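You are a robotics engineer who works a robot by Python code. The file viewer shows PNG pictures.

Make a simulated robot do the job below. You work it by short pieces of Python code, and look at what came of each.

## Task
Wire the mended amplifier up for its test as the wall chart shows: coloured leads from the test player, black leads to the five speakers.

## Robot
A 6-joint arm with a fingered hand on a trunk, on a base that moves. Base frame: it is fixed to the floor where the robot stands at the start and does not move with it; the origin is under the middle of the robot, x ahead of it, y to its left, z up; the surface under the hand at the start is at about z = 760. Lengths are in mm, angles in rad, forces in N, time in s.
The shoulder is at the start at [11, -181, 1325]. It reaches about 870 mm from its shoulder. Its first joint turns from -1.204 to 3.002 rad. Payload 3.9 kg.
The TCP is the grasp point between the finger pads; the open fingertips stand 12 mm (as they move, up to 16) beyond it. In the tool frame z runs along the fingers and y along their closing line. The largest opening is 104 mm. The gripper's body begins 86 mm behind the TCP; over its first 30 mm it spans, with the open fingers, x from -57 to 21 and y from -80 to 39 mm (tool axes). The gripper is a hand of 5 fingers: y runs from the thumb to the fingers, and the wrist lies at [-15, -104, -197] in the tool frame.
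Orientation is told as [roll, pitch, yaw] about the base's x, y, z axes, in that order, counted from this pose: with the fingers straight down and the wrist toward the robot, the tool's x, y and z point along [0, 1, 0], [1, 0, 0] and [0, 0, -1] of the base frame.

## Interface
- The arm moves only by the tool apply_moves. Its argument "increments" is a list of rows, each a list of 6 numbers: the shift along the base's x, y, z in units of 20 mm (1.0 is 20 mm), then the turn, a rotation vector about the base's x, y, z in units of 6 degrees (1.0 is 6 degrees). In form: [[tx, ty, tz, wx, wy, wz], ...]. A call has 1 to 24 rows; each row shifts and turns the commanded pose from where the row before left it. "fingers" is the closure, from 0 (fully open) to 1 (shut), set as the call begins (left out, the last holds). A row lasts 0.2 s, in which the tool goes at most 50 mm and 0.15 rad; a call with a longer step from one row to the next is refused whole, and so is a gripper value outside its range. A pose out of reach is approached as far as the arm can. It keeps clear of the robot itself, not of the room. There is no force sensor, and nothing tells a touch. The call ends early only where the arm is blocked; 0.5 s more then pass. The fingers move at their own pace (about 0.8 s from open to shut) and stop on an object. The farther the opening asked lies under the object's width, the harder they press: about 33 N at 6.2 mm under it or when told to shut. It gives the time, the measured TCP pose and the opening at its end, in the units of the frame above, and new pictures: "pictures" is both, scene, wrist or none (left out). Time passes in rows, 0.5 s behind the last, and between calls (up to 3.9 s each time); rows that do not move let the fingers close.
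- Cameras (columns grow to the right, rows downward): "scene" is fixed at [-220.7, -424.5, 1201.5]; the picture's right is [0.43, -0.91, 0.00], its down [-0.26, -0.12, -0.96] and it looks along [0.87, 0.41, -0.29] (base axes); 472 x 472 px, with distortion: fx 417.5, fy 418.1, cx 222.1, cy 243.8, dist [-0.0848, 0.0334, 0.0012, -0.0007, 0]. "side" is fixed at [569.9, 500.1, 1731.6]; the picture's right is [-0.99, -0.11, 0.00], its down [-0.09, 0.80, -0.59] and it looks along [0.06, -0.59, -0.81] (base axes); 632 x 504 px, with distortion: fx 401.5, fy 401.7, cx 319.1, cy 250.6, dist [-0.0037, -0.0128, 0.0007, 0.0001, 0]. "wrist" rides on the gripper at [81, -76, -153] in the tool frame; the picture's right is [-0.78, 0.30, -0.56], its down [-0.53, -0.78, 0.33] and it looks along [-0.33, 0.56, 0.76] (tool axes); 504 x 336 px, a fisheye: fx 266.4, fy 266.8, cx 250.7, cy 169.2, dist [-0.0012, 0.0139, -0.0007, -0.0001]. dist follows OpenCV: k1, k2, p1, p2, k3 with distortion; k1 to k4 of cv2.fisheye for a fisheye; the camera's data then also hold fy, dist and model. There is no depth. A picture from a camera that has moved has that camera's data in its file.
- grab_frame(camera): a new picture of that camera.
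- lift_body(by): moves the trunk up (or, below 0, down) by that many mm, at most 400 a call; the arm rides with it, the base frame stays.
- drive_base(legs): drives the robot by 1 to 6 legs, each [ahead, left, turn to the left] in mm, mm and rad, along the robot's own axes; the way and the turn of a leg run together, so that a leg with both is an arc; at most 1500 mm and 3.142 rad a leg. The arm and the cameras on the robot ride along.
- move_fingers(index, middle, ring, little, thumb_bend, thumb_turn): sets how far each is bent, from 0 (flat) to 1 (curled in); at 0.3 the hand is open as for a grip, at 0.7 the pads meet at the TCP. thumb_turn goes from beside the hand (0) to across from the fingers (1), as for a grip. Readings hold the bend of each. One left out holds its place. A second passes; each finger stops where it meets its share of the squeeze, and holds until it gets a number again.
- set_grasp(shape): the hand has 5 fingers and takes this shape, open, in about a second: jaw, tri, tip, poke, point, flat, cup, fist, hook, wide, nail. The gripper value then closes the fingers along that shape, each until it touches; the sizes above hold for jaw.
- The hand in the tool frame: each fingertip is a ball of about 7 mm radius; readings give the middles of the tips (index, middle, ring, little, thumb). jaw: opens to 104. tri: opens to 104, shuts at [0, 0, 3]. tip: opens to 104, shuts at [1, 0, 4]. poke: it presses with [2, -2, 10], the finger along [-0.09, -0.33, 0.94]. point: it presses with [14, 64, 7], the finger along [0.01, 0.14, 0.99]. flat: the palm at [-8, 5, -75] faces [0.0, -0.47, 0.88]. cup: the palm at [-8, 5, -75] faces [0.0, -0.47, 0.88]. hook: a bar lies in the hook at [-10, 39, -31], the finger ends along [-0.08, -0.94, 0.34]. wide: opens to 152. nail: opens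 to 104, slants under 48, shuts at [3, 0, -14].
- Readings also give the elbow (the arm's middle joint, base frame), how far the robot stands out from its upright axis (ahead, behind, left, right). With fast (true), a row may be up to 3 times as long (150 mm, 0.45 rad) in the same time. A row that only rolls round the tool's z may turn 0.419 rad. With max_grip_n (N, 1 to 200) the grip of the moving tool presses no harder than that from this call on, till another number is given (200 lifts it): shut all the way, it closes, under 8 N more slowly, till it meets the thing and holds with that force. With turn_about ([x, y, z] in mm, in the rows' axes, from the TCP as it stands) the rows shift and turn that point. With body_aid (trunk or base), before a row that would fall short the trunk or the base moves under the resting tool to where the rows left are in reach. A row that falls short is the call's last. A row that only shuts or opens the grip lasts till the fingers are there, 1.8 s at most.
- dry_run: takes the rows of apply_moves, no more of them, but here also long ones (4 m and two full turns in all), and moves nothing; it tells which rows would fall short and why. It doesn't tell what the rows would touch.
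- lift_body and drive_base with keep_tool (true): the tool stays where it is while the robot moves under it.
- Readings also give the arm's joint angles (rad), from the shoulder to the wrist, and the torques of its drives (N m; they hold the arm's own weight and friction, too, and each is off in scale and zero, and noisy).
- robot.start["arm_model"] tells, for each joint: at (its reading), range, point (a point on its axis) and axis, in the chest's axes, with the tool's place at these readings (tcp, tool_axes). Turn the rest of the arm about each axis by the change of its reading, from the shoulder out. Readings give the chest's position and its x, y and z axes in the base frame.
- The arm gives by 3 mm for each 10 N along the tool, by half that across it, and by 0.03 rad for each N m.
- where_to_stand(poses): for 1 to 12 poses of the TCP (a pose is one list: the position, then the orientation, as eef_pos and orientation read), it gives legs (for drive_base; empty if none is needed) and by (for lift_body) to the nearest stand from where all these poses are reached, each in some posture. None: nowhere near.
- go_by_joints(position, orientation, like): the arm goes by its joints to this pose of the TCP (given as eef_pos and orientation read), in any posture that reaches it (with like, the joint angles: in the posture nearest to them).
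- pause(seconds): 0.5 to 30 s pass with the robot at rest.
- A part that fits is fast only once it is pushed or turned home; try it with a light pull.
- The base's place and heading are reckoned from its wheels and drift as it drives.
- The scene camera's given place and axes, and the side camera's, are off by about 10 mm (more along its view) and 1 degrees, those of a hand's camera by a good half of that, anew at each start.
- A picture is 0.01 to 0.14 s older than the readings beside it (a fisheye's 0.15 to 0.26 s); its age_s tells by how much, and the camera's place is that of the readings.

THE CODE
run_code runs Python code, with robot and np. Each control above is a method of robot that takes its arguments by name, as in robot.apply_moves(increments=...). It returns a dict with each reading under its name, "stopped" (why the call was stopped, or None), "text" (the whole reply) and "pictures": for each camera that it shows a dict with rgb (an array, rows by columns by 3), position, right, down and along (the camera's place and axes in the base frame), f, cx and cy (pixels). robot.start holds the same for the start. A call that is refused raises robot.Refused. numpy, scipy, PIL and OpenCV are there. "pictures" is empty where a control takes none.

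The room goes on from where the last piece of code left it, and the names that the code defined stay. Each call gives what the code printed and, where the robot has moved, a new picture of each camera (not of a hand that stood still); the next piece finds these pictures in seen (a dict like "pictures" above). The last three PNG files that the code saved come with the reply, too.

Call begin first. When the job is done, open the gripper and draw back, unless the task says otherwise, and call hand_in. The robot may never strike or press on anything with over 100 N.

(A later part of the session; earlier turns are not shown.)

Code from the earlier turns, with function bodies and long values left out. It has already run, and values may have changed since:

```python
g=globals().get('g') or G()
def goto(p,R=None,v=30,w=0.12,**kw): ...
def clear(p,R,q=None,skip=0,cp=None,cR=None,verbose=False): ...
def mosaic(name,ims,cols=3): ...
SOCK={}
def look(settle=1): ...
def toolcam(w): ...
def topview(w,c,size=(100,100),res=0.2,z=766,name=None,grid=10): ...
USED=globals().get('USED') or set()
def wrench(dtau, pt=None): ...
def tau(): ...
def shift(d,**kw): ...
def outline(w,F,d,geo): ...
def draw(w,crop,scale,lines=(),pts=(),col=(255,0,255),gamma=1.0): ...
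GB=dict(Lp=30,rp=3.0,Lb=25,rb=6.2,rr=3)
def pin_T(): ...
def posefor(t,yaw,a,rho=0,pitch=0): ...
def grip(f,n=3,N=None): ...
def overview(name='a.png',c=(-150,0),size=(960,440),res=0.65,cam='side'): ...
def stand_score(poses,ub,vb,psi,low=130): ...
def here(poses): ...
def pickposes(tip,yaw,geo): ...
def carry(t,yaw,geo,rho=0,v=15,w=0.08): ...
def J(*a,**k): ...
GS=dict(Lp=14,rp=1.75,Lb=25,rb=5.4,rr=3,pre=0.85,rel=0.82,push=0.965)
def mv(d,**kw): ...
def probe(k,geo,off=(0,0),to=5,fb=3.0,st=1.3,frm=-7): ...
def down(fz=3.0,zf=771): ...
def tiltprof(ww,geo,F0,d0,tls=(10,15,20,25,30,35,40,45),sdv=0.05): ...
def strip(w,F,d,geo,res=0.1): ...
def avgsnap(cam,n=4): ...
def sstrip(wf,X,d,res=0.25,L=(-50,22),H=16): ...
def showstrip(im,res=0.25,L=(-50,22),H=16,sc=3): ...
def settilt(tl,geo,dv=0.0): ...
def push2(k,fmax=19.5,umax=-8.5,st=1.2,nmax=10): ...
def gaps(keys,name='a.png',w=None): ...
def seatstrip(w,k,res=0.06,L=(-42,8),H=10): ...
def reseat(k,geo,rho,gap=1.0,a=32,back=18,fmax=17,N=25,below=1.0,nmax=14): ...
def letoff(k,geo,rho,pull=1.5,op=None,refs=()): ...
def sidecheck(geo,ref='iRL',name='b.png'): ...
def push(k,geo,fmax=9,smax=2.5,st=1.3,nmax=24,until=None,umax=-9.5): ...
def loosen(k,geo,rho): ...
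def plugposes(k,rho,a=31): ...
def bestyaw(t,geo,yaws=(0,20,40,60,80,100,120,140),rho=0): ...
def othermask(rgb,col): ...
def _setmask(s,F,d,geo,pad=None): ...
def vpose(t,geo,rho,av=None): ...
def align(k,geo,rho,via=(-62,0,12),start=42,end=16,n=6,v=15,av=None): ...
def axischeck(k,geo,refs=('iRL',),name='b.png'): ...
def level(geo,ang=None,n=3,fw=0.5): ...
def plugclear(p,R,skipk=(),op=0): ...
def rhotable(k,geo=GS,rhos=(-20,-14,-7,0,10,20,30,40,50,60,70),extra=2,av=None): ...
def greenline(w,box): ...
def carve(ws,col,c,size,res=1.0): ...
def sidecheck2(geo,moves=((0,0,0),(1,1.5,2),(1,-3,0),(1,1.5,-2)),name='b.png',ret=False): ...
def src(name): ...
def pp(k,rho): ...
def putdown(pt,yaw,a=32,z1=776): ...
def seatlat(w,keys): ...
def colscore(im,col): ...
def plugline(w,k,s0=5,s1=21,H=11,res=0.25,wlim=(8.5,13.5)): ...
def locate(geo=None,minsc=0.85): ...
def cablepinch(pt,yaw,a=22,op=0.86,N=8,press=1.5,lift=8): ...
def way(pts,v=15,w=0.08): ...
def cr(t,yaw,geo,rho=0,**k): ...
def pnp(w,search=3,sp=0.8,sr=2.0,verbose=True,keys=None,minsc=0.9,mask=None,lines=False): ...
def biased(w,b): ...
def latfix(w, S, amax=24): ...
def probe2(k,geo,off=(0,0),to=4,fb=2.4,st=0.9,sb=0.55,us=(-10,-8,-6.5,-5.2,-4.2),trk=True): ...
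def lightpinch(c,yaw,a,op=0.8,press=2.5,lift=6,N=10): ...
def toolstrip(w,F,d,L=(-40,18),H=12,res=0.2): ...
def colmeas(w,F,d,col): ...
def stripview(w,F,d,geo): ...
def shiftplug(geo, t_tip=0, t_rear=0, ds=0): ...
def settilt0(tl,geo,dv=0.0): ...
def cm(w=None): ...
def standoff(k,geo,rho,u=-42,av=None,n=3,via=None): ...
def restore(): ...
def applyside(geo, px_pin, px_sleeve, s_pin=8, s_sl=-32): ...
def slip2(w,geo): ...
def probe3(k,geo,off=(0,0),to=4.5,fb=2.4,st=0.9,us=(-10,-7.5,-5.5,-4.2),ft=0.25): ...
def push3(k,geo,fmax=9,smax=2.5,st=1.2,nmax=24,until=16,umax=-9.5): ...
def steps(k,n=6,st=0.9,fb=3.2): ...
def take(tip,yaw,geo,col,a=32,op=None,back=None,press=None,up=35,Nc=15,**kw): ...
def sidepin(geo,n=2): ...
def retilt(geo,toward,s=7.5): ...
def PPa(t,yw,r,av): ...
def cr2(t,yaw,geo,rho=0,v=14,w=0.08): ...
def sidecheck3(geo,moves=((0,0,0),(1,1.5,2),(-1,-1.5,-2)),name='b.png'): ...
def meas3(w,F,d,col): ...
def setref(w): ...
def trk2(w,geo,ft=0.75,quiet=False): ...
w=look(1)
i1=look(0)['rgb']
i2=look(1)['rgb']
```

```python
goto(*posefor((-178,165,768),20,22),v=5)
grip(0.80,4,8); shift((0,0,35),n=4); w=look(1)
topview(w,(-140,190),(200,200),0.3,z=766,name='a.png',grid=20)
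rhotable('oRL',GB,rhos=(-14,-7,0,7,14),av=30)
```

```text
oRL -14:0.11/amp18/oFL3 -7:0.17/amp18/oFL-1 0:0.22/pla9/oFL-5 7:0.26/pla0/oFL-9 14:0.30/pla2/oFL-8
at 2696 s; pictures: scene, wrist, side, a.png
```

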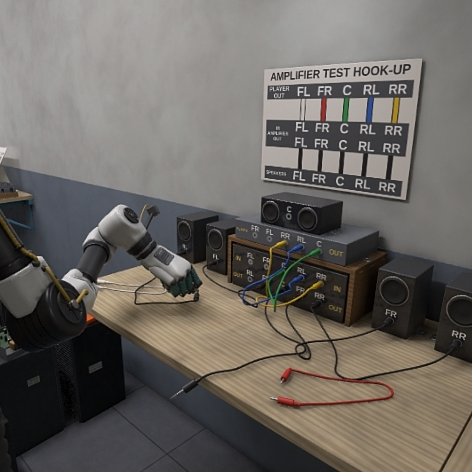

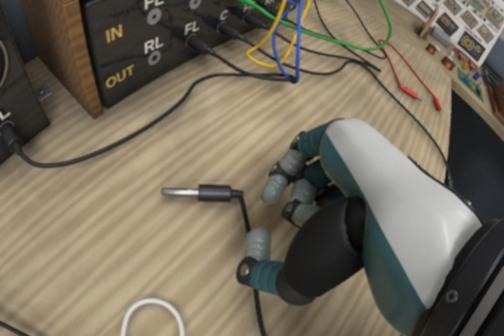

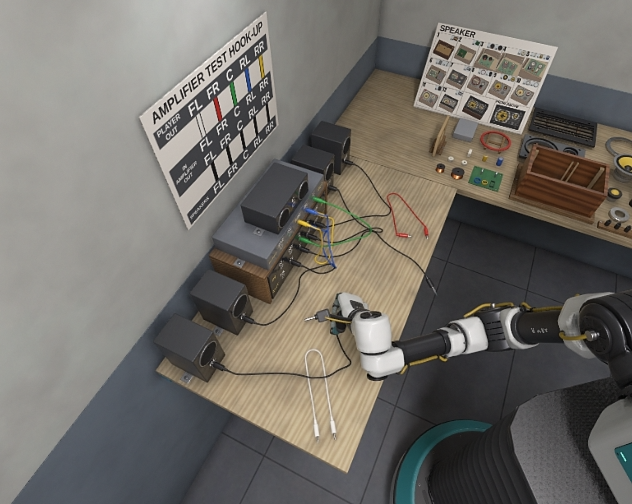

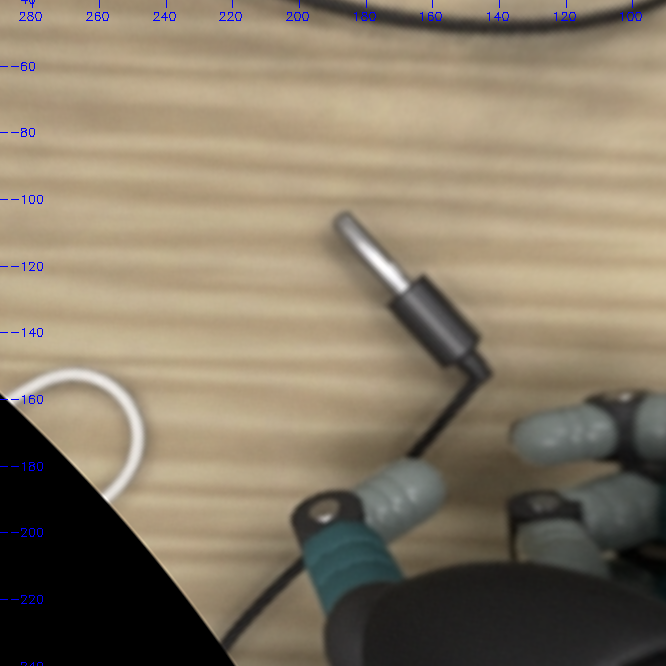

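```python
for n in ['stand_score','plugposes','drive_to','grasp','plugclear','register']:
    try: print(src(n))
    except Exception as e: print(n,e)
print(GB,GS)
```

```text
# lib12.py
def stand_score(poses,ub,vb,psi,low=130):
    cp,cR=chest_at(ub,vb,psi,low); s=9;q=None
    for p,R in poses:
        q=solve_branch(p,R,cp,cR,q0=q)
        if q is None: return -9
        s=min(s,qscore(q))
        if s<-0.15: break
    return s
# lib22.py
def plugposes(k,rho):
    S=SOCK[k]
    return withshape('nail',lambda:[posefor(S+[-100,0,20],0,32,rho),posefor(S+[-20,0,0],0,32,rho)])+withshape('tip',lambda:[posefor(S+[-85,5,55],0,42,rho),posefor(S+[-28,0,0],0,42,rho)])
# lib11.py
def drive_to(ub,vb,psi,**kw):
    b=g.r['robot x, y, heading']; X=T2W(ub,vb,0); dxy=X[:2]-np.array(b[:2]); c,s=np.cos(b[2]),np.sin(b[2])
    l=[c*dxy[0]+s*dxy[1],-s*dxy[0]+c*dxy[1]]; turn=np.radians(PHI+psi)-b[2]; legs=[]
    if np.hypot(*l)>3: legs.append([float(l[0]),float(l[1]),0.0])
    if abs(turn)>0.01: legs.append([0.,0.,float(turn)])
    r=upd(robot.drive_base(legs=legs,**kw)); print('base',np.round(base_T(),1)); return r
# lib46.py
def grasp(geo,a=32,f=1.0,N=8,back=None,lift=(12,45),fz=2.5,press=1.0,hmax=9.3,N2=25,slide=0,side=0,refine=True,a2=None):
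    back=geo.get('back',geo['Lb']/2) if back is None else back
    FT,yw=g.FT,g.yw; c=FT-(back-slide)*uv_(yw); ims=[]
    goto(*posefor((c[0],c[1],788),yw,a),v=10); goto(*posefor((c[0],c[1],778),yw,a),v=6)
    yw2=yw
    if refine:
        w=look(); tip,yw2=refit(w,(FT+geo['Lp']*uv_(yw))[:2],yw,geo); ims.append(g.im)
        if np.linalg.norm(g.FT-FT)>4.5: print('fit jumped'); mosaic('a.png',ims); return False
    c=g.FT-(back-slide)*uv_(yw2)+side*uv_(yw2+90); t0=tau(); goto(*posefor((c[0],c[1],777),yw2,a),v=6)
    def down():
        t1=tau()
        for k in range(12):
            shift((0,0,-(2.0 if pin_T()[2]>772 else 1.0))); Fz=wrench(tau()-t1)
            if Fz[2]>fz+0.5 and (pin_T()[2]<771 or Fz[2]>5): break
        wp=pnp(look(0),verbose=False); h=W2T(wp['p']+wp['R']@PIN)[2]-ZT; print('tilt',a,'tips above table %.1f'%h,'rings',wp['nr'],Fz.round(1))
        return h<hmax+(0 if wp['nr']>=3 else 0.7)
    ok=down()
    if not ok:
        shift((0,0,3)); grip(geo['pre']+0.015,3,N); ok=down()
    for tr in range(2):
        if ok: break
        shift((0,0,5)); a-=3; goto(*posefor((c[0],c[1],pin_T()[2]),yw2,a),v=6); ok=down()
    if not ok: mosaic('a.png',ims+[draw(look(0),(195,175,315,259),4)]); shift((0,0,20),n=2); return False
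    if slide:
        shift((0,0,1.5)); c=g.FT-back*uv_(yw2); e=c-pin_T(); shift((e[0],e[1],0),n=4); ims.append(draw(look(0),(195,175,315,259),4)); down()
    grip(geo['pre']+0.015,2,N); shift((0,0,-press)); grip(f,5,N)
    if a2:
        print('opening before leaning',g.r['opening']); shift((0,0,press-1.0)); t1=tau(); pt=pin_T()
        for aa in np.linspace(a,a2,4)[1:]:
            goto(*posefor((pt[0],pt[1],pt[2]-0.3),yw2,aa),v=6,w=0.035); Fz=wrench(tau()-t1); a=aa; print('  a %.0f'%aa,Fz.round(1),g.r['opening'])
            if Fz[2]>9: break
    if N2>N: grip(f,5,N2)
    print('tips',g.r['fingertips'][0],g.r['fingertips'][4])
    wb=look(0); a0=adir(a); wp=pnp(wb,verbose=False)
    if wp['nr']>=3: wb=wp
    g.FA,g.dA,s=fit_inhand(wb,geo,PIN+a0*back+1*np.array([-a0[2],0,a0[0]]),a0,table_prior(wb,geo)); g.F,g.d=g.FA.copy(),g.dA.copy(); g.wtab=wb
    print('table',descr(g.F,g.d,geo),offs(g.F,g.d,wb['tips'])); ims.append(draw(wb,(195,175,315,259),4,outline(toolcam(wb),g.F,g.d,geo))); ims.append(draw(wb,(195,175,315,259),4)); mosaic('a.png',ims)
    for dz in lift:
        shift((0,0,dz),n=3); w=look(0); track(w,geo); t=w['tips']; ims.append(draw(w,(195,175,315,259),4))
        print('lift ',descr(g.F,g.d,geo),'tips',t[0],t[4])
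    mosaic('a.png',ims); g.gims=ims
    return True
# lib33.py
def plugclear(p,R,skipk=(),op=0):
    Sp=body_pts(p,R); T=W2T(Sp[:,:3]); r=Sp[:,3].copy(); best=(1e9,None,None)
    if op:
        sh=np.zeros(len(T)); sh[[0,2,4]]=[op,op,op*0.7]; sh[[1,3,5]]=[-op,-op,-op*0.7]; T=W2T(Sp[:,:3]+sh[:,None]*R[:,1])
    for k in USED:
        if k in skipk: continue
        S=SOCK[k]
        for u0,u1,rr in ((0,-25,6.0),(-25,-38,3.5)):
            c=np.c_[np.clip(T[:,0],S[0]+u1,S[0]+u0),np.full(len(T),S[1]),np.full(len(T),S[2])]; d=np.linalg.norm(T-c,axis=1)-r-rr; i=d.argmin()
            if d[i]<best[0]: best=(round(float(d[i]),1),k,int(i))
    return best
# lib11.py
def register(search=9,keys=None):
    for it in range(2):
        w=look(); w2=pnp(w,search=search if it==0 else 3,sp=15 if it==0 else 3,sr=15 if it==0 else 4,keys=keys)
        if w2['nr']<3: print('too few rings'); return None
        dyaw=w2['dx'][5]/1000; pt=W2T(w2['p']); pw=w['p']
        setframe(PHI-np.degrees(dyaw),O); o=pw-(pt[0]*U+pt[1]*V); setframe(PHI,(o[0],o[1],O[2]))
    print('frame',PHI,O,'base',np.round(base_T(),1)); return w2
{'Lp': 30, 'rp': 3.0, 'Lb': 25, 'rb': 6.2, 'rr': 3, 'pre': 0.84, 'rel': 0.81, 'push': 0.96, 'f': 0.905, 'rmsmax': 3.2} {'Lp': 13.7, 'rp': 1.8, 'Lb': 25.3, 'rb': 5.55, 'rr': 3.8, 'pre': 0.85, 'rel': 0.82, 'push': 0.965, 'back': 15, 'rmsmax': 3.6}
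at 2696 s; pictures: none, as the robot has not moved
```

```python
def insposes(k,rho,a=32): 
    S=SOCK[k]; return [posefor(S+[-100,0,20],0,a,rho),posefor(S+[-50,0,0],0,a,rho),posefor(S+[-14,0,0],0,a,rho)]
pp=pickposes((-104,188),41,GB)
for rho in (-8,-14):
  for st in [(-779,299,38),(-780,240,35),(-780,200,35),(-780,160,35),(-780,120,35),(-800,200,35),(-760,200,35),(-780,200,25),(-780,200,45)]:
    print(rho,st,'%.2f %.2f'%(stand_score(pp,*st),stand_score(insposes('oRL',rho),*st)))
for rho in (-20,-14,-8,0):
    p,R=posefor(SOCK['oRL']+[-13,0,0],0,32,rho); print(rho,plugclear(p,R,op=3),clear(p,R,skip=6))
```

```text
-8 (-779, 299, 38) 0.45 0.23
-8 (-780, 240, 35) 0.35 0.15
-8 (-780, 200, 35) 0.26 0.09
-8 (-780, 160, 35) 0.17 0.02
-8 (-780, 120, 35) 0.11 -0.13
-8 (-800, 200, 35) 0.30 -0.02
-8 (-760, 200, 35) 0.22 0.18
-8 (-780, 200, 25) 0.09 -0.17
-8 (-780, 200, 45) 0.46 0.22
-14 (-779, 299, 38) 0.45 0.19
-14 (-780, 240, 35) 0.35 0.09
-14 (-780, 200, 35) 0.26 0.03
-14 (-780, 160, 35) 0.17 -0.08
-14 (-780, 120, 35) 0.11 -9.00
-14 (-800, 200, 35) 0.30 -0.16
-14 (-760, 200, 35) 0.22 0.12
-14 (-780, 200, 25) 0.09 -9.00
-14 (-780, 200, 45) 0.46 0.17
-20 (12.9, 'oFL', 2) (16.0, 'amp', 6)
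-14 (9.4, 'oFL', 2) (16.0, 'amp', 6)
-8 (6.3, 'oFL', 2) (16.0, 'amp', 6)
0 (0.8, 'oFL', 4) (15.3, 'player', 20)
at 2696 s; pictures: none, as the robot has not moved
```

```python
ok=take((-104,188),41,GB,'black'); print(ok)
```

```text
coarse 0.58 plug tip [-105.5  189.5] yaw 42.3 moved [-0.5  1. ] 1.3
plug tip [-105.   188.3] yaw 42.6 moved [ 0.5 -1.2] 0.2
tilt 32 tips above table 7.6 rings 3 [-2.4 -0.8  4.9]
tips [2.8, 12.7, -14.8] [3.0, -11.0, -15.7]
table tip [38.9  1.5  9.5] F [13.4  0.9 -6.4] tilt 32.0 side 1.2 rms 0.98 grip at 13.6, axis below 2.0
lift  tip [38.5 -0.3  9.9] F [13.1 -0.1 -6.1] tilt 32.2 side -0.3 rms 0.95 tips [  3.   12.6 -14. ] [  2.  -12.8 -15.6]
opening 10.7 10.7 tip [38.8 -0.6 10.1] F [13.4 -0.2 -5.9] tilt 32.2 side -0.8 rms 1.03
True
at 2714 s; pictures: scene, wrist, side, a.png
```

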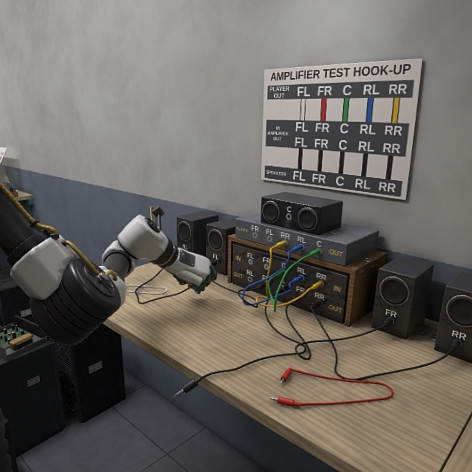

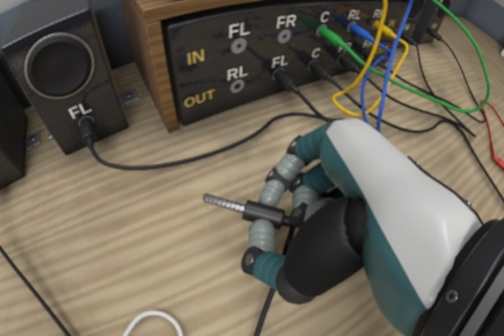

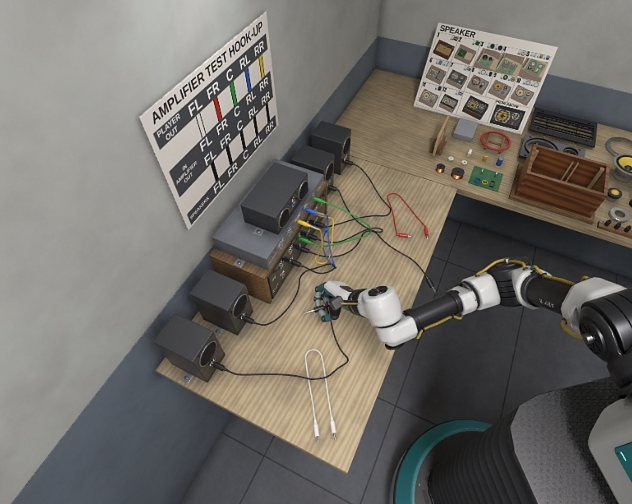

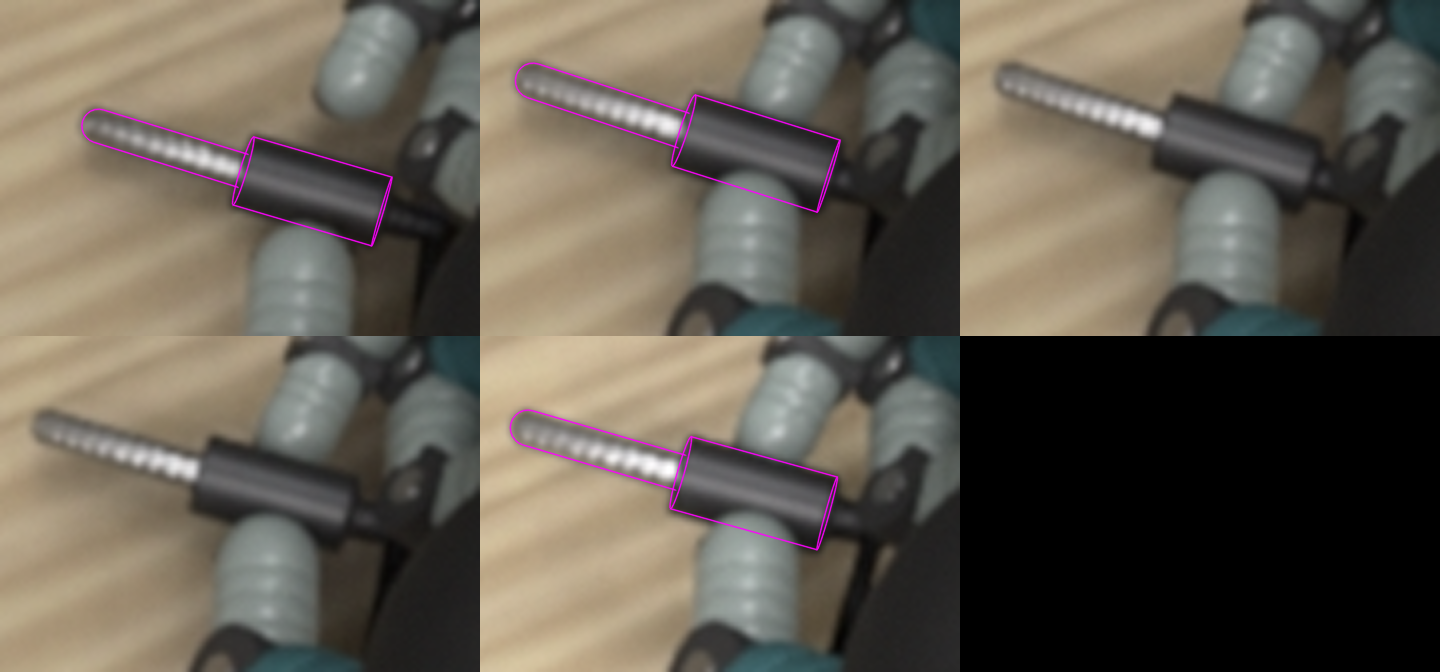

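```python
rhotable('oRL',GB,rhos=(-20,-14,-10,-7,0))
carry((-85,135,815),18,GB,rho=-5)
carry((-65,112,808),3,GB,rho=-10)
w=look(0); mosaic('a.png',[draw(w,(150,120,350,270),4,outline(toolcam(w),g.F,g.d,GB))],1)
```

```text
oRL -20:0.10/amp15/oFL13 -14:0.16/amp15/oFL10 -10:0.19/amp15/oFL7 -7:0.21/amp15/oFL6 0:0.26/amp15/oFL2
carry tip [38.8 -0.5 10.1] F [13.4 -0.2 -5.9] tilt 32.1 side -0.5 rms 0.96
carry tip [38.9 -0.7 10.2] F [13.6 -0.2 -5.8] tilt 32.2 side -1.0 rms 1.37
at 2718 s; pictures: scene, wrist, side, a.png
```

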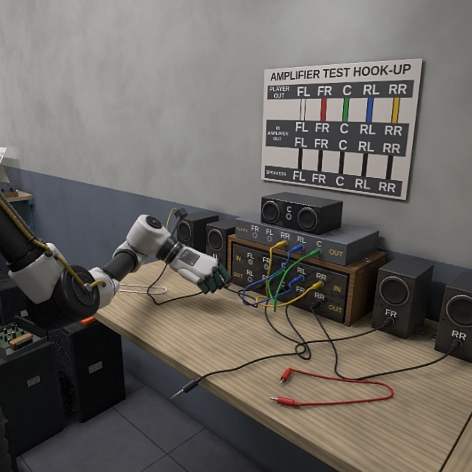

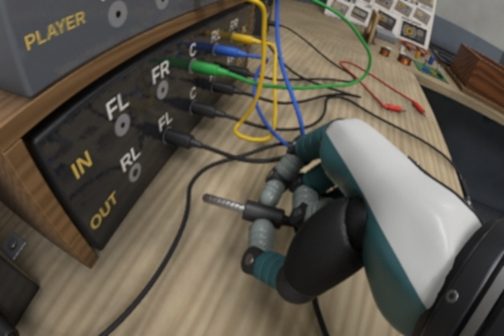

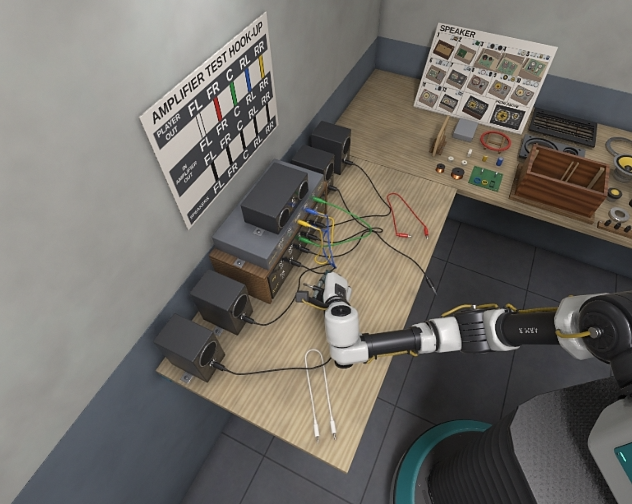

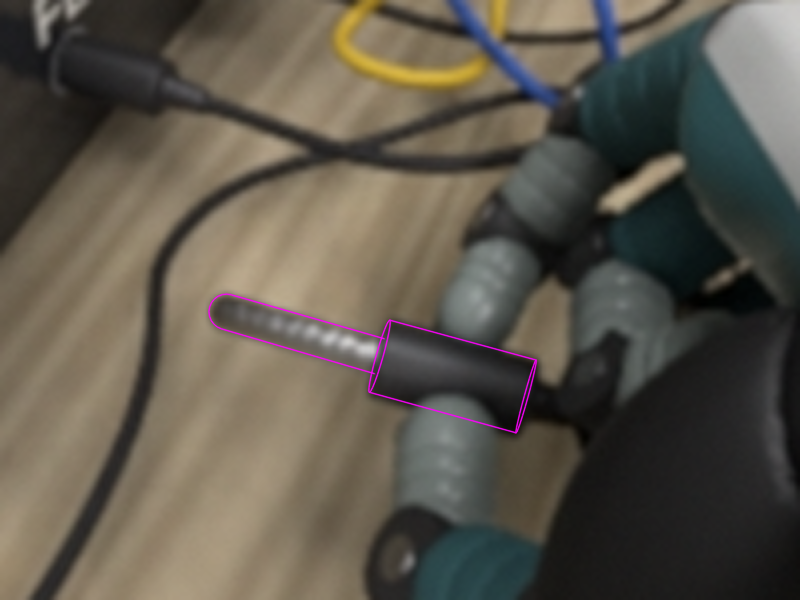

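```python
k='oRL'; rho=-12
est=align(k,GB,rho,via=(-45,0,10),start=30,end=14,n=4)
```

```text
rings 3 tip [39.5  1.1 10.2] F [14.1  0.5 -5.8] tilt 32.0 side 1.1 rms 2.03 | rel [-36.8  -3.4  -0.2] ang [-2.   0.5]
  r 3 rel [-29.4  -0.5   0.4] est [-29.4  -0.5   0.4] tip [39.4  0.8 10.1] F [13.9  0.2 -5.7] tilt 31.9 side 1.1 rms 1.80
  r 3 rel [-25.3   0.6   0.2] est [-25.4   0.3   0.1] tip [39.4  0.8 10.1] F [13.9  0.2 -5.7] tilt 31.9 side 1.1 rms 1.78
  r 3 rel [-21.1   0.4  -0.2] est [-21.3   0.2  -0. ] tip [39.4  0.7 10.1] F [13.9  0.3 -5.8] tilt 31.9 side 0.9 rms 1.81
  r 3 rel [-17.9  -0.5   0.1] est [-17.3  -0.1   0. ] tip [39.5  0.7 10.1] F [14.1  0.4 -5.8] tilt 32.0 side 0.6 rms 1.80
  r 2 rel [-13.1   1.1   0.2] est [-13.    0.5   0.1] tip [39.9  0.5 10.3] F [14.4  0.5 -5.6] tilt 32.1 side 0.0 rms 1.93
ang [ 0.6 -0.1] bias [-2.5 -0.4  0.1]
at 2725 s; pictures: scene, wrist, side, a.png
```

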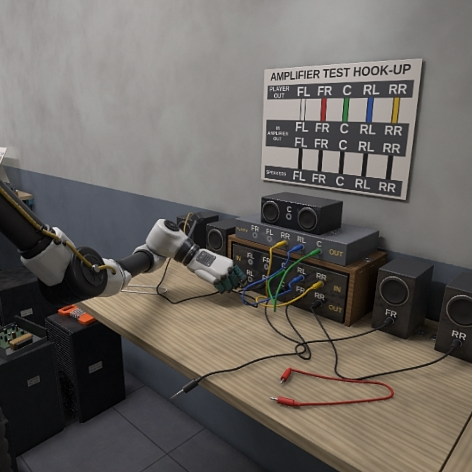

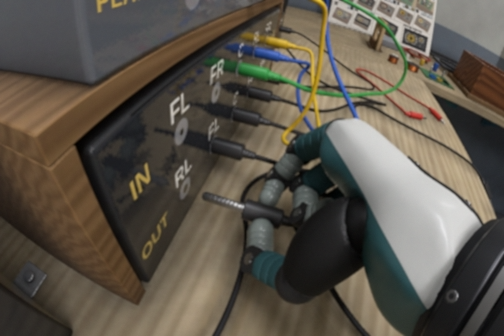

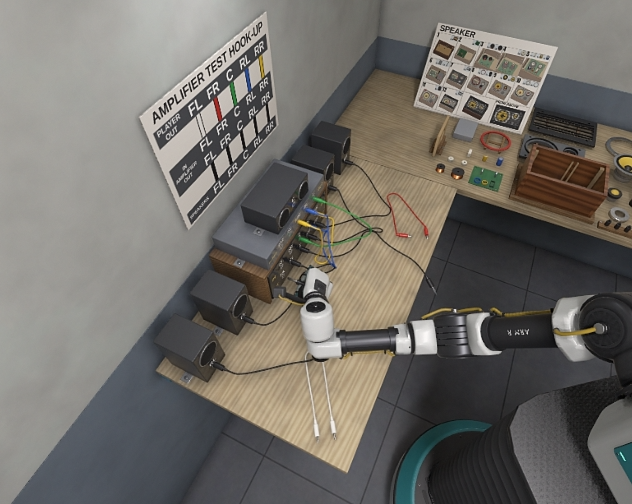

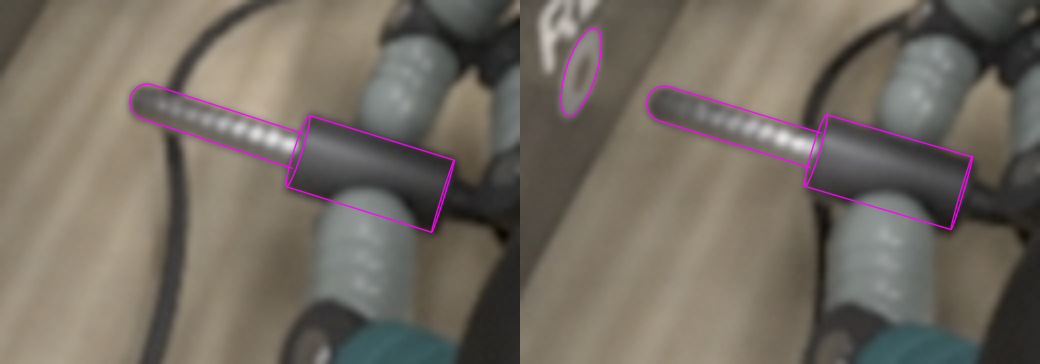

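```python
res=probe(k,GB,to=8,st=1.6)
```

```text
-5.4:0.3|0.0,0 -3.8:-0.6|0.3,-1 -2.2:-0.3|0.3,-1 -0.6:0.0|0.1,-1 1.0:-1.2|0.0,-1 2.6:0.6|0.0,-1 4.2:0.6|0.0,-2 5.8:-0.0|0.1,-1 7.4:0.2|0.0,-2 9.0:-1.1|0.0,-1 in
at 2732 s; pictures: scene, wrist, side, b.png
```

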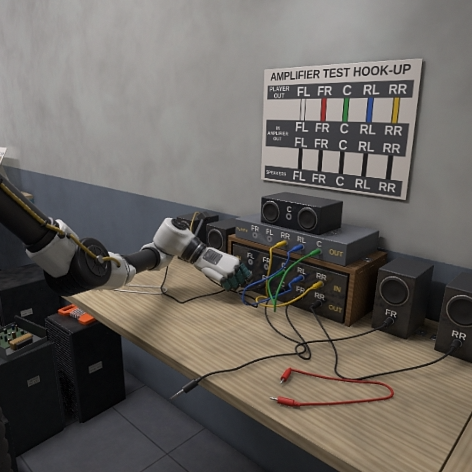

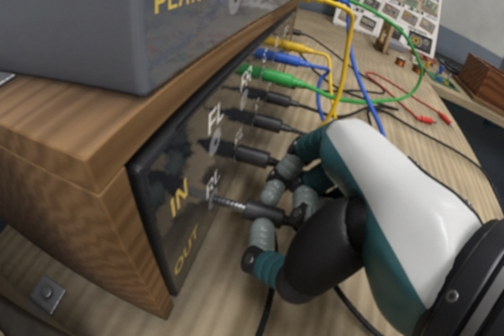

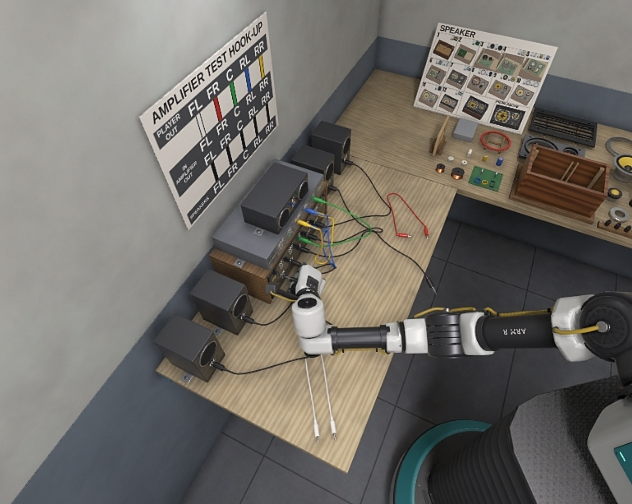

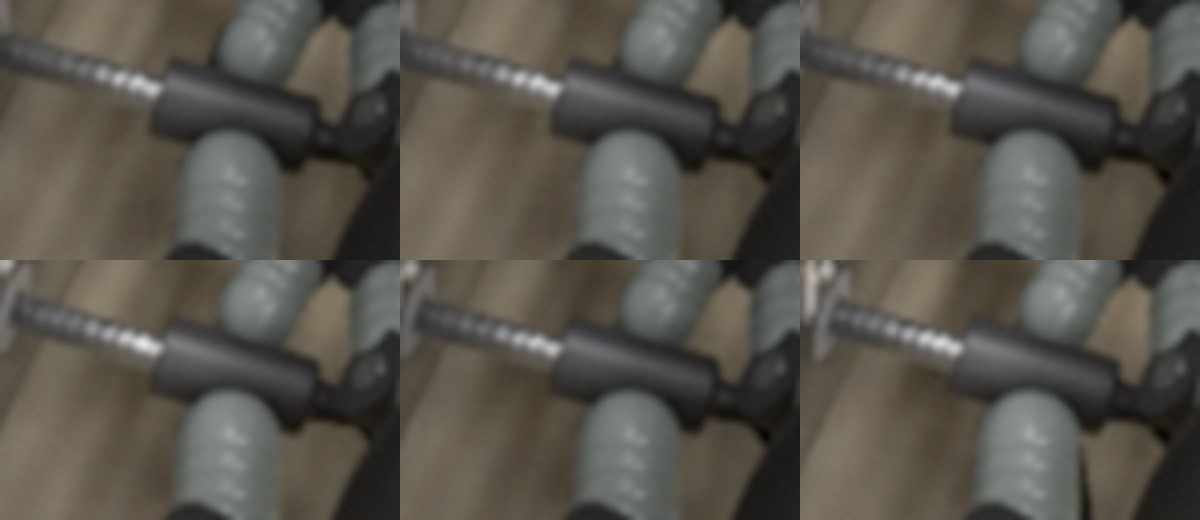

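```python
grip(1,3,25); dep,Fz=push(k,GB,fmax=18,smax=5,st=1.6,nmax=26,umax=-10.5)
```

```text
9.2:-0.0|-0.8,1 8.2:2.3|-0.3,3 10.6:2.4|0.0,4 10.4:4.3|0.6,1 10.6:5.4|0.7,1 13.4:5.7|0.7,1 15.0:4.5|0.8,0 17.5:7.4|0.9,-1 18.0:7.0|1.0,2 17.9:9.2|1.2,3 18.3:11.1|1.1,2 18.3:11.5|1.7,2 21.8:8.4|1.6,1 23.0:10.5|1.2,-1 27.4:9.5|1.3,-0 26.5:10.3|2.0,1 26.2:8.8|2.2,0 28.2:8.5|2.3,-0 35.2:14.8|-5.1,-10
F [-14.8   0.8   0.8] dep [35.2  7.2 -2.7] pinch [-12.8   1.   -0.6] clear (37.9, 'amp', 17)
at 2743 s; pictures: scene, wrist, side, b.png
```

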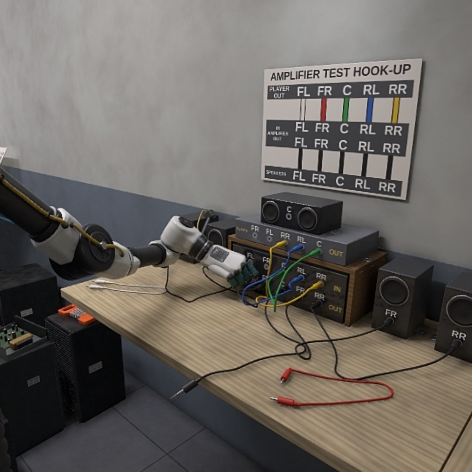

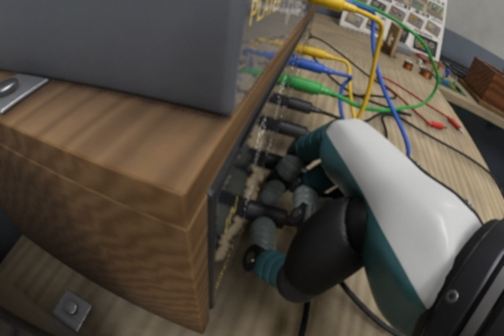

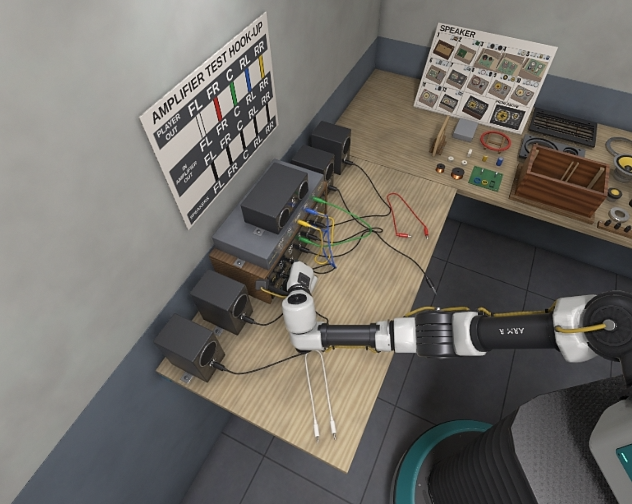

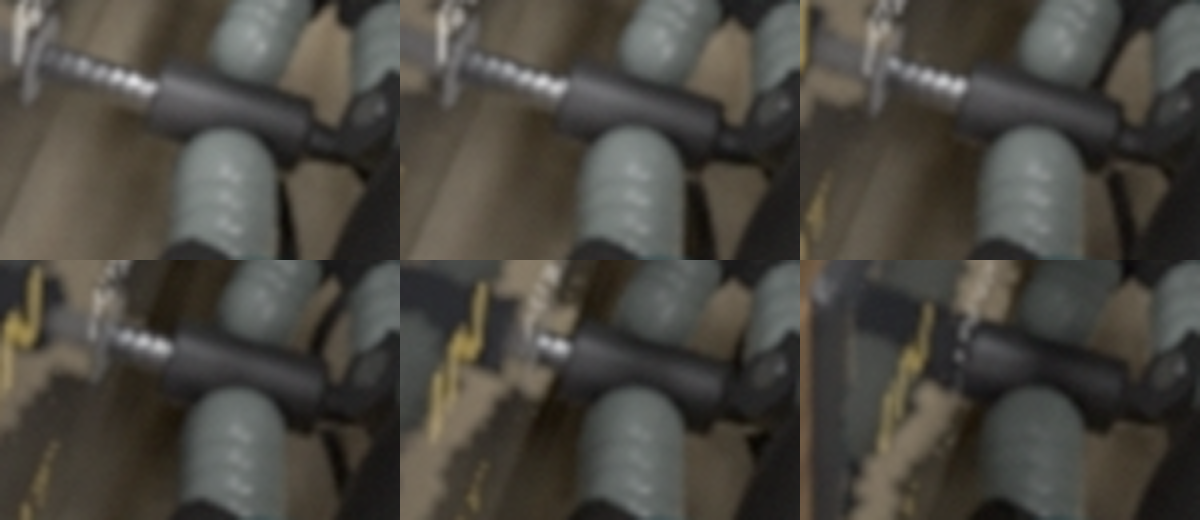

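```python
print(src('push2'))
log=[]
for it in range(6):
    mv((0.9,0,0)); Fz=wrench(tau()-g.t0); e=pin_T()-SOCK[k]+g.bias; log.append('%.1f:%.1f'%(e[0],-Fz[0]))
    if -Fz[0]>18.5 or e[0]>-9: break
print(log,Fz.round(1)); mosaic('b.png',[draw(look(0),(205,180,315,252),6,gamma=0.8)],1)
```

```text
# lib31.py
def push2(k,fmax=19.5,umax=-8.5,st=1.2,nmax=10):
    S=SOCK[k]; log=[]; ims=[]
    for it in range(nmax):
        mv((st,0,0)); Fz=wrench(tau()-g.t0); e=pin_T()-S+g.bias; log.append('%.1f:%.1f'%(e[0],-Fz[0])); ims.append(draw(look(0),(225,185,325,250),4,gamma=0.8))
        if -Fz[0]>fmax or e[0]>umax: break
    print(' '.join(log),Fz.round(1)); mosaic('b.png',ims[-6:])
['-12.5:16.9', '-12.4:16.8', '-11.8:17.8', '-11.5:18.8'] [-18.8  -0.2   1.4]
at 2744 s; pictures: scene, wrist, side, b.png
```

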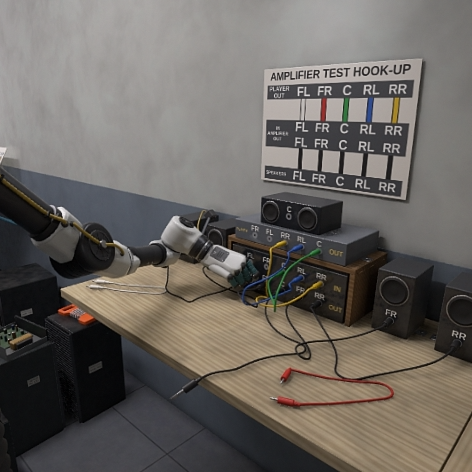

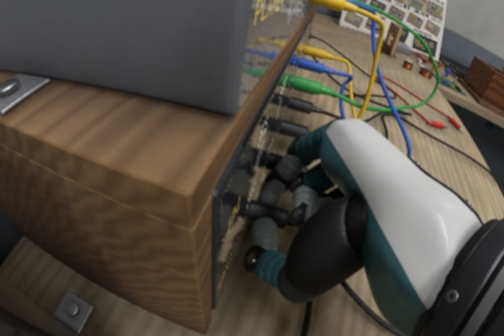

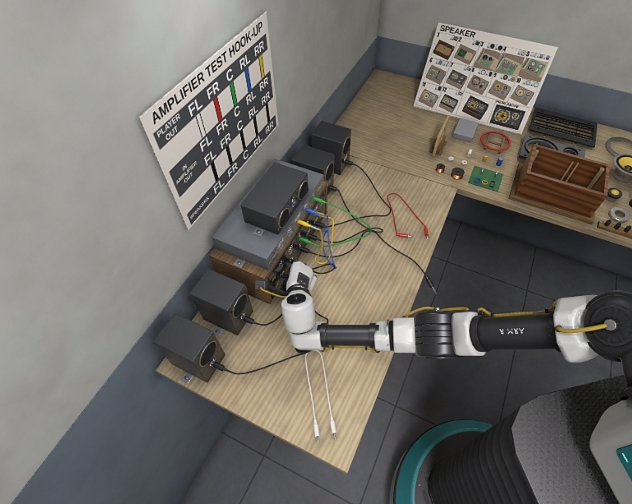

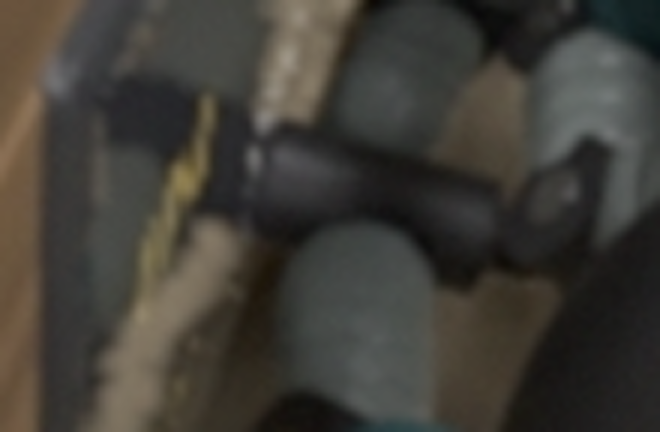

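```python
gp=letoff(k,GB,rho,pull=-0.5,refs=('oFL',))
```

```text
pull ['-3.2', '-0.6', '2.4'] final gap [0.4 1.4 0.7] rings 2 cost 0.29
at 2752 s; pictures: scene, wrist, side, a.png
```

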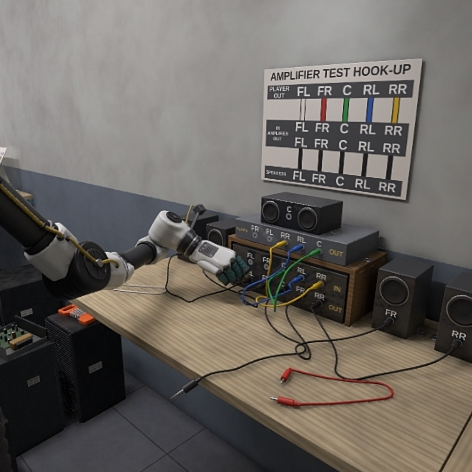

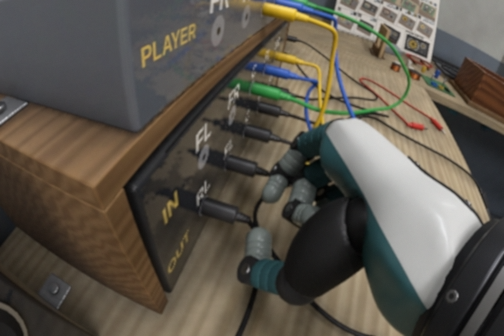

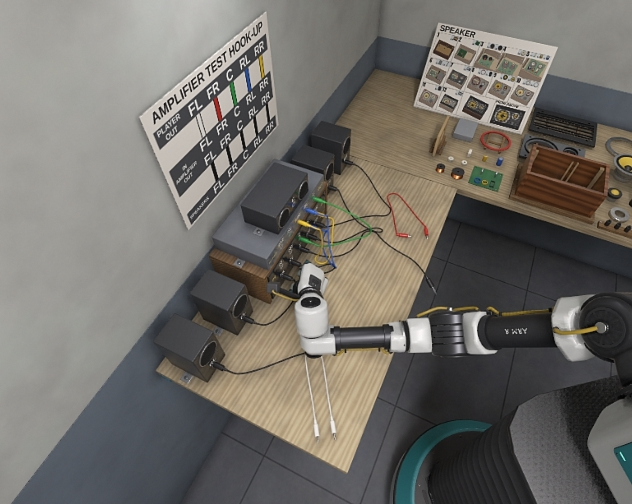

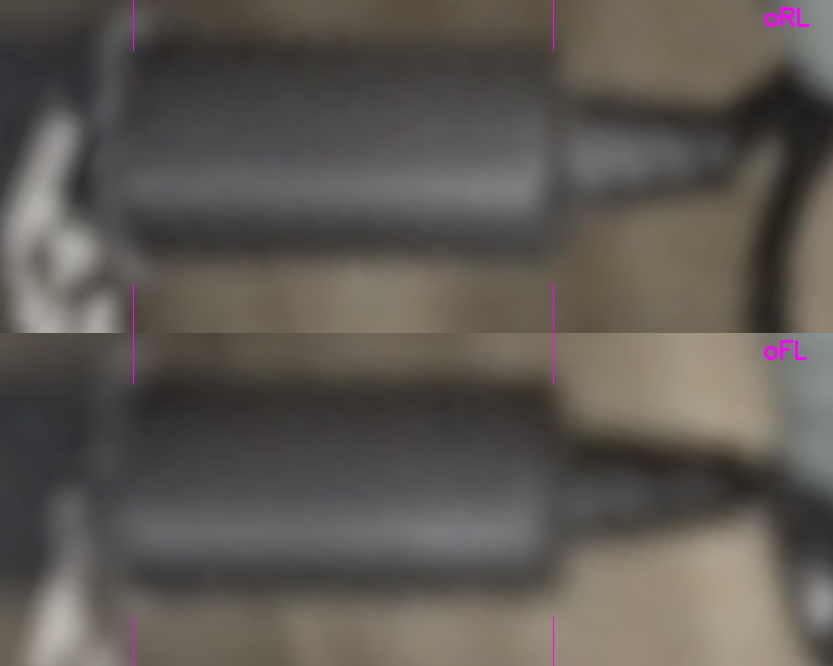

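```python
shift((-15,8,25),n=3); shift((-35,20,45),n=4)
J(*posefor((-200,170,900),30,32,0))
w=look(1); overview('a.png',c=(-170,0),size=(1000,520),res=0.7)
print(USED)
```

```text
{'iRL', 'pC', 'oRL', 'iRR', 'iC', 'sFR', 'oRR', 'sFL', 'sRL', 'pRL', 'pRR', 'sRR', 'oC', 'oFL', 'oFR'}
at 2758 s; pictures: scene, wrist, side, a.png
```

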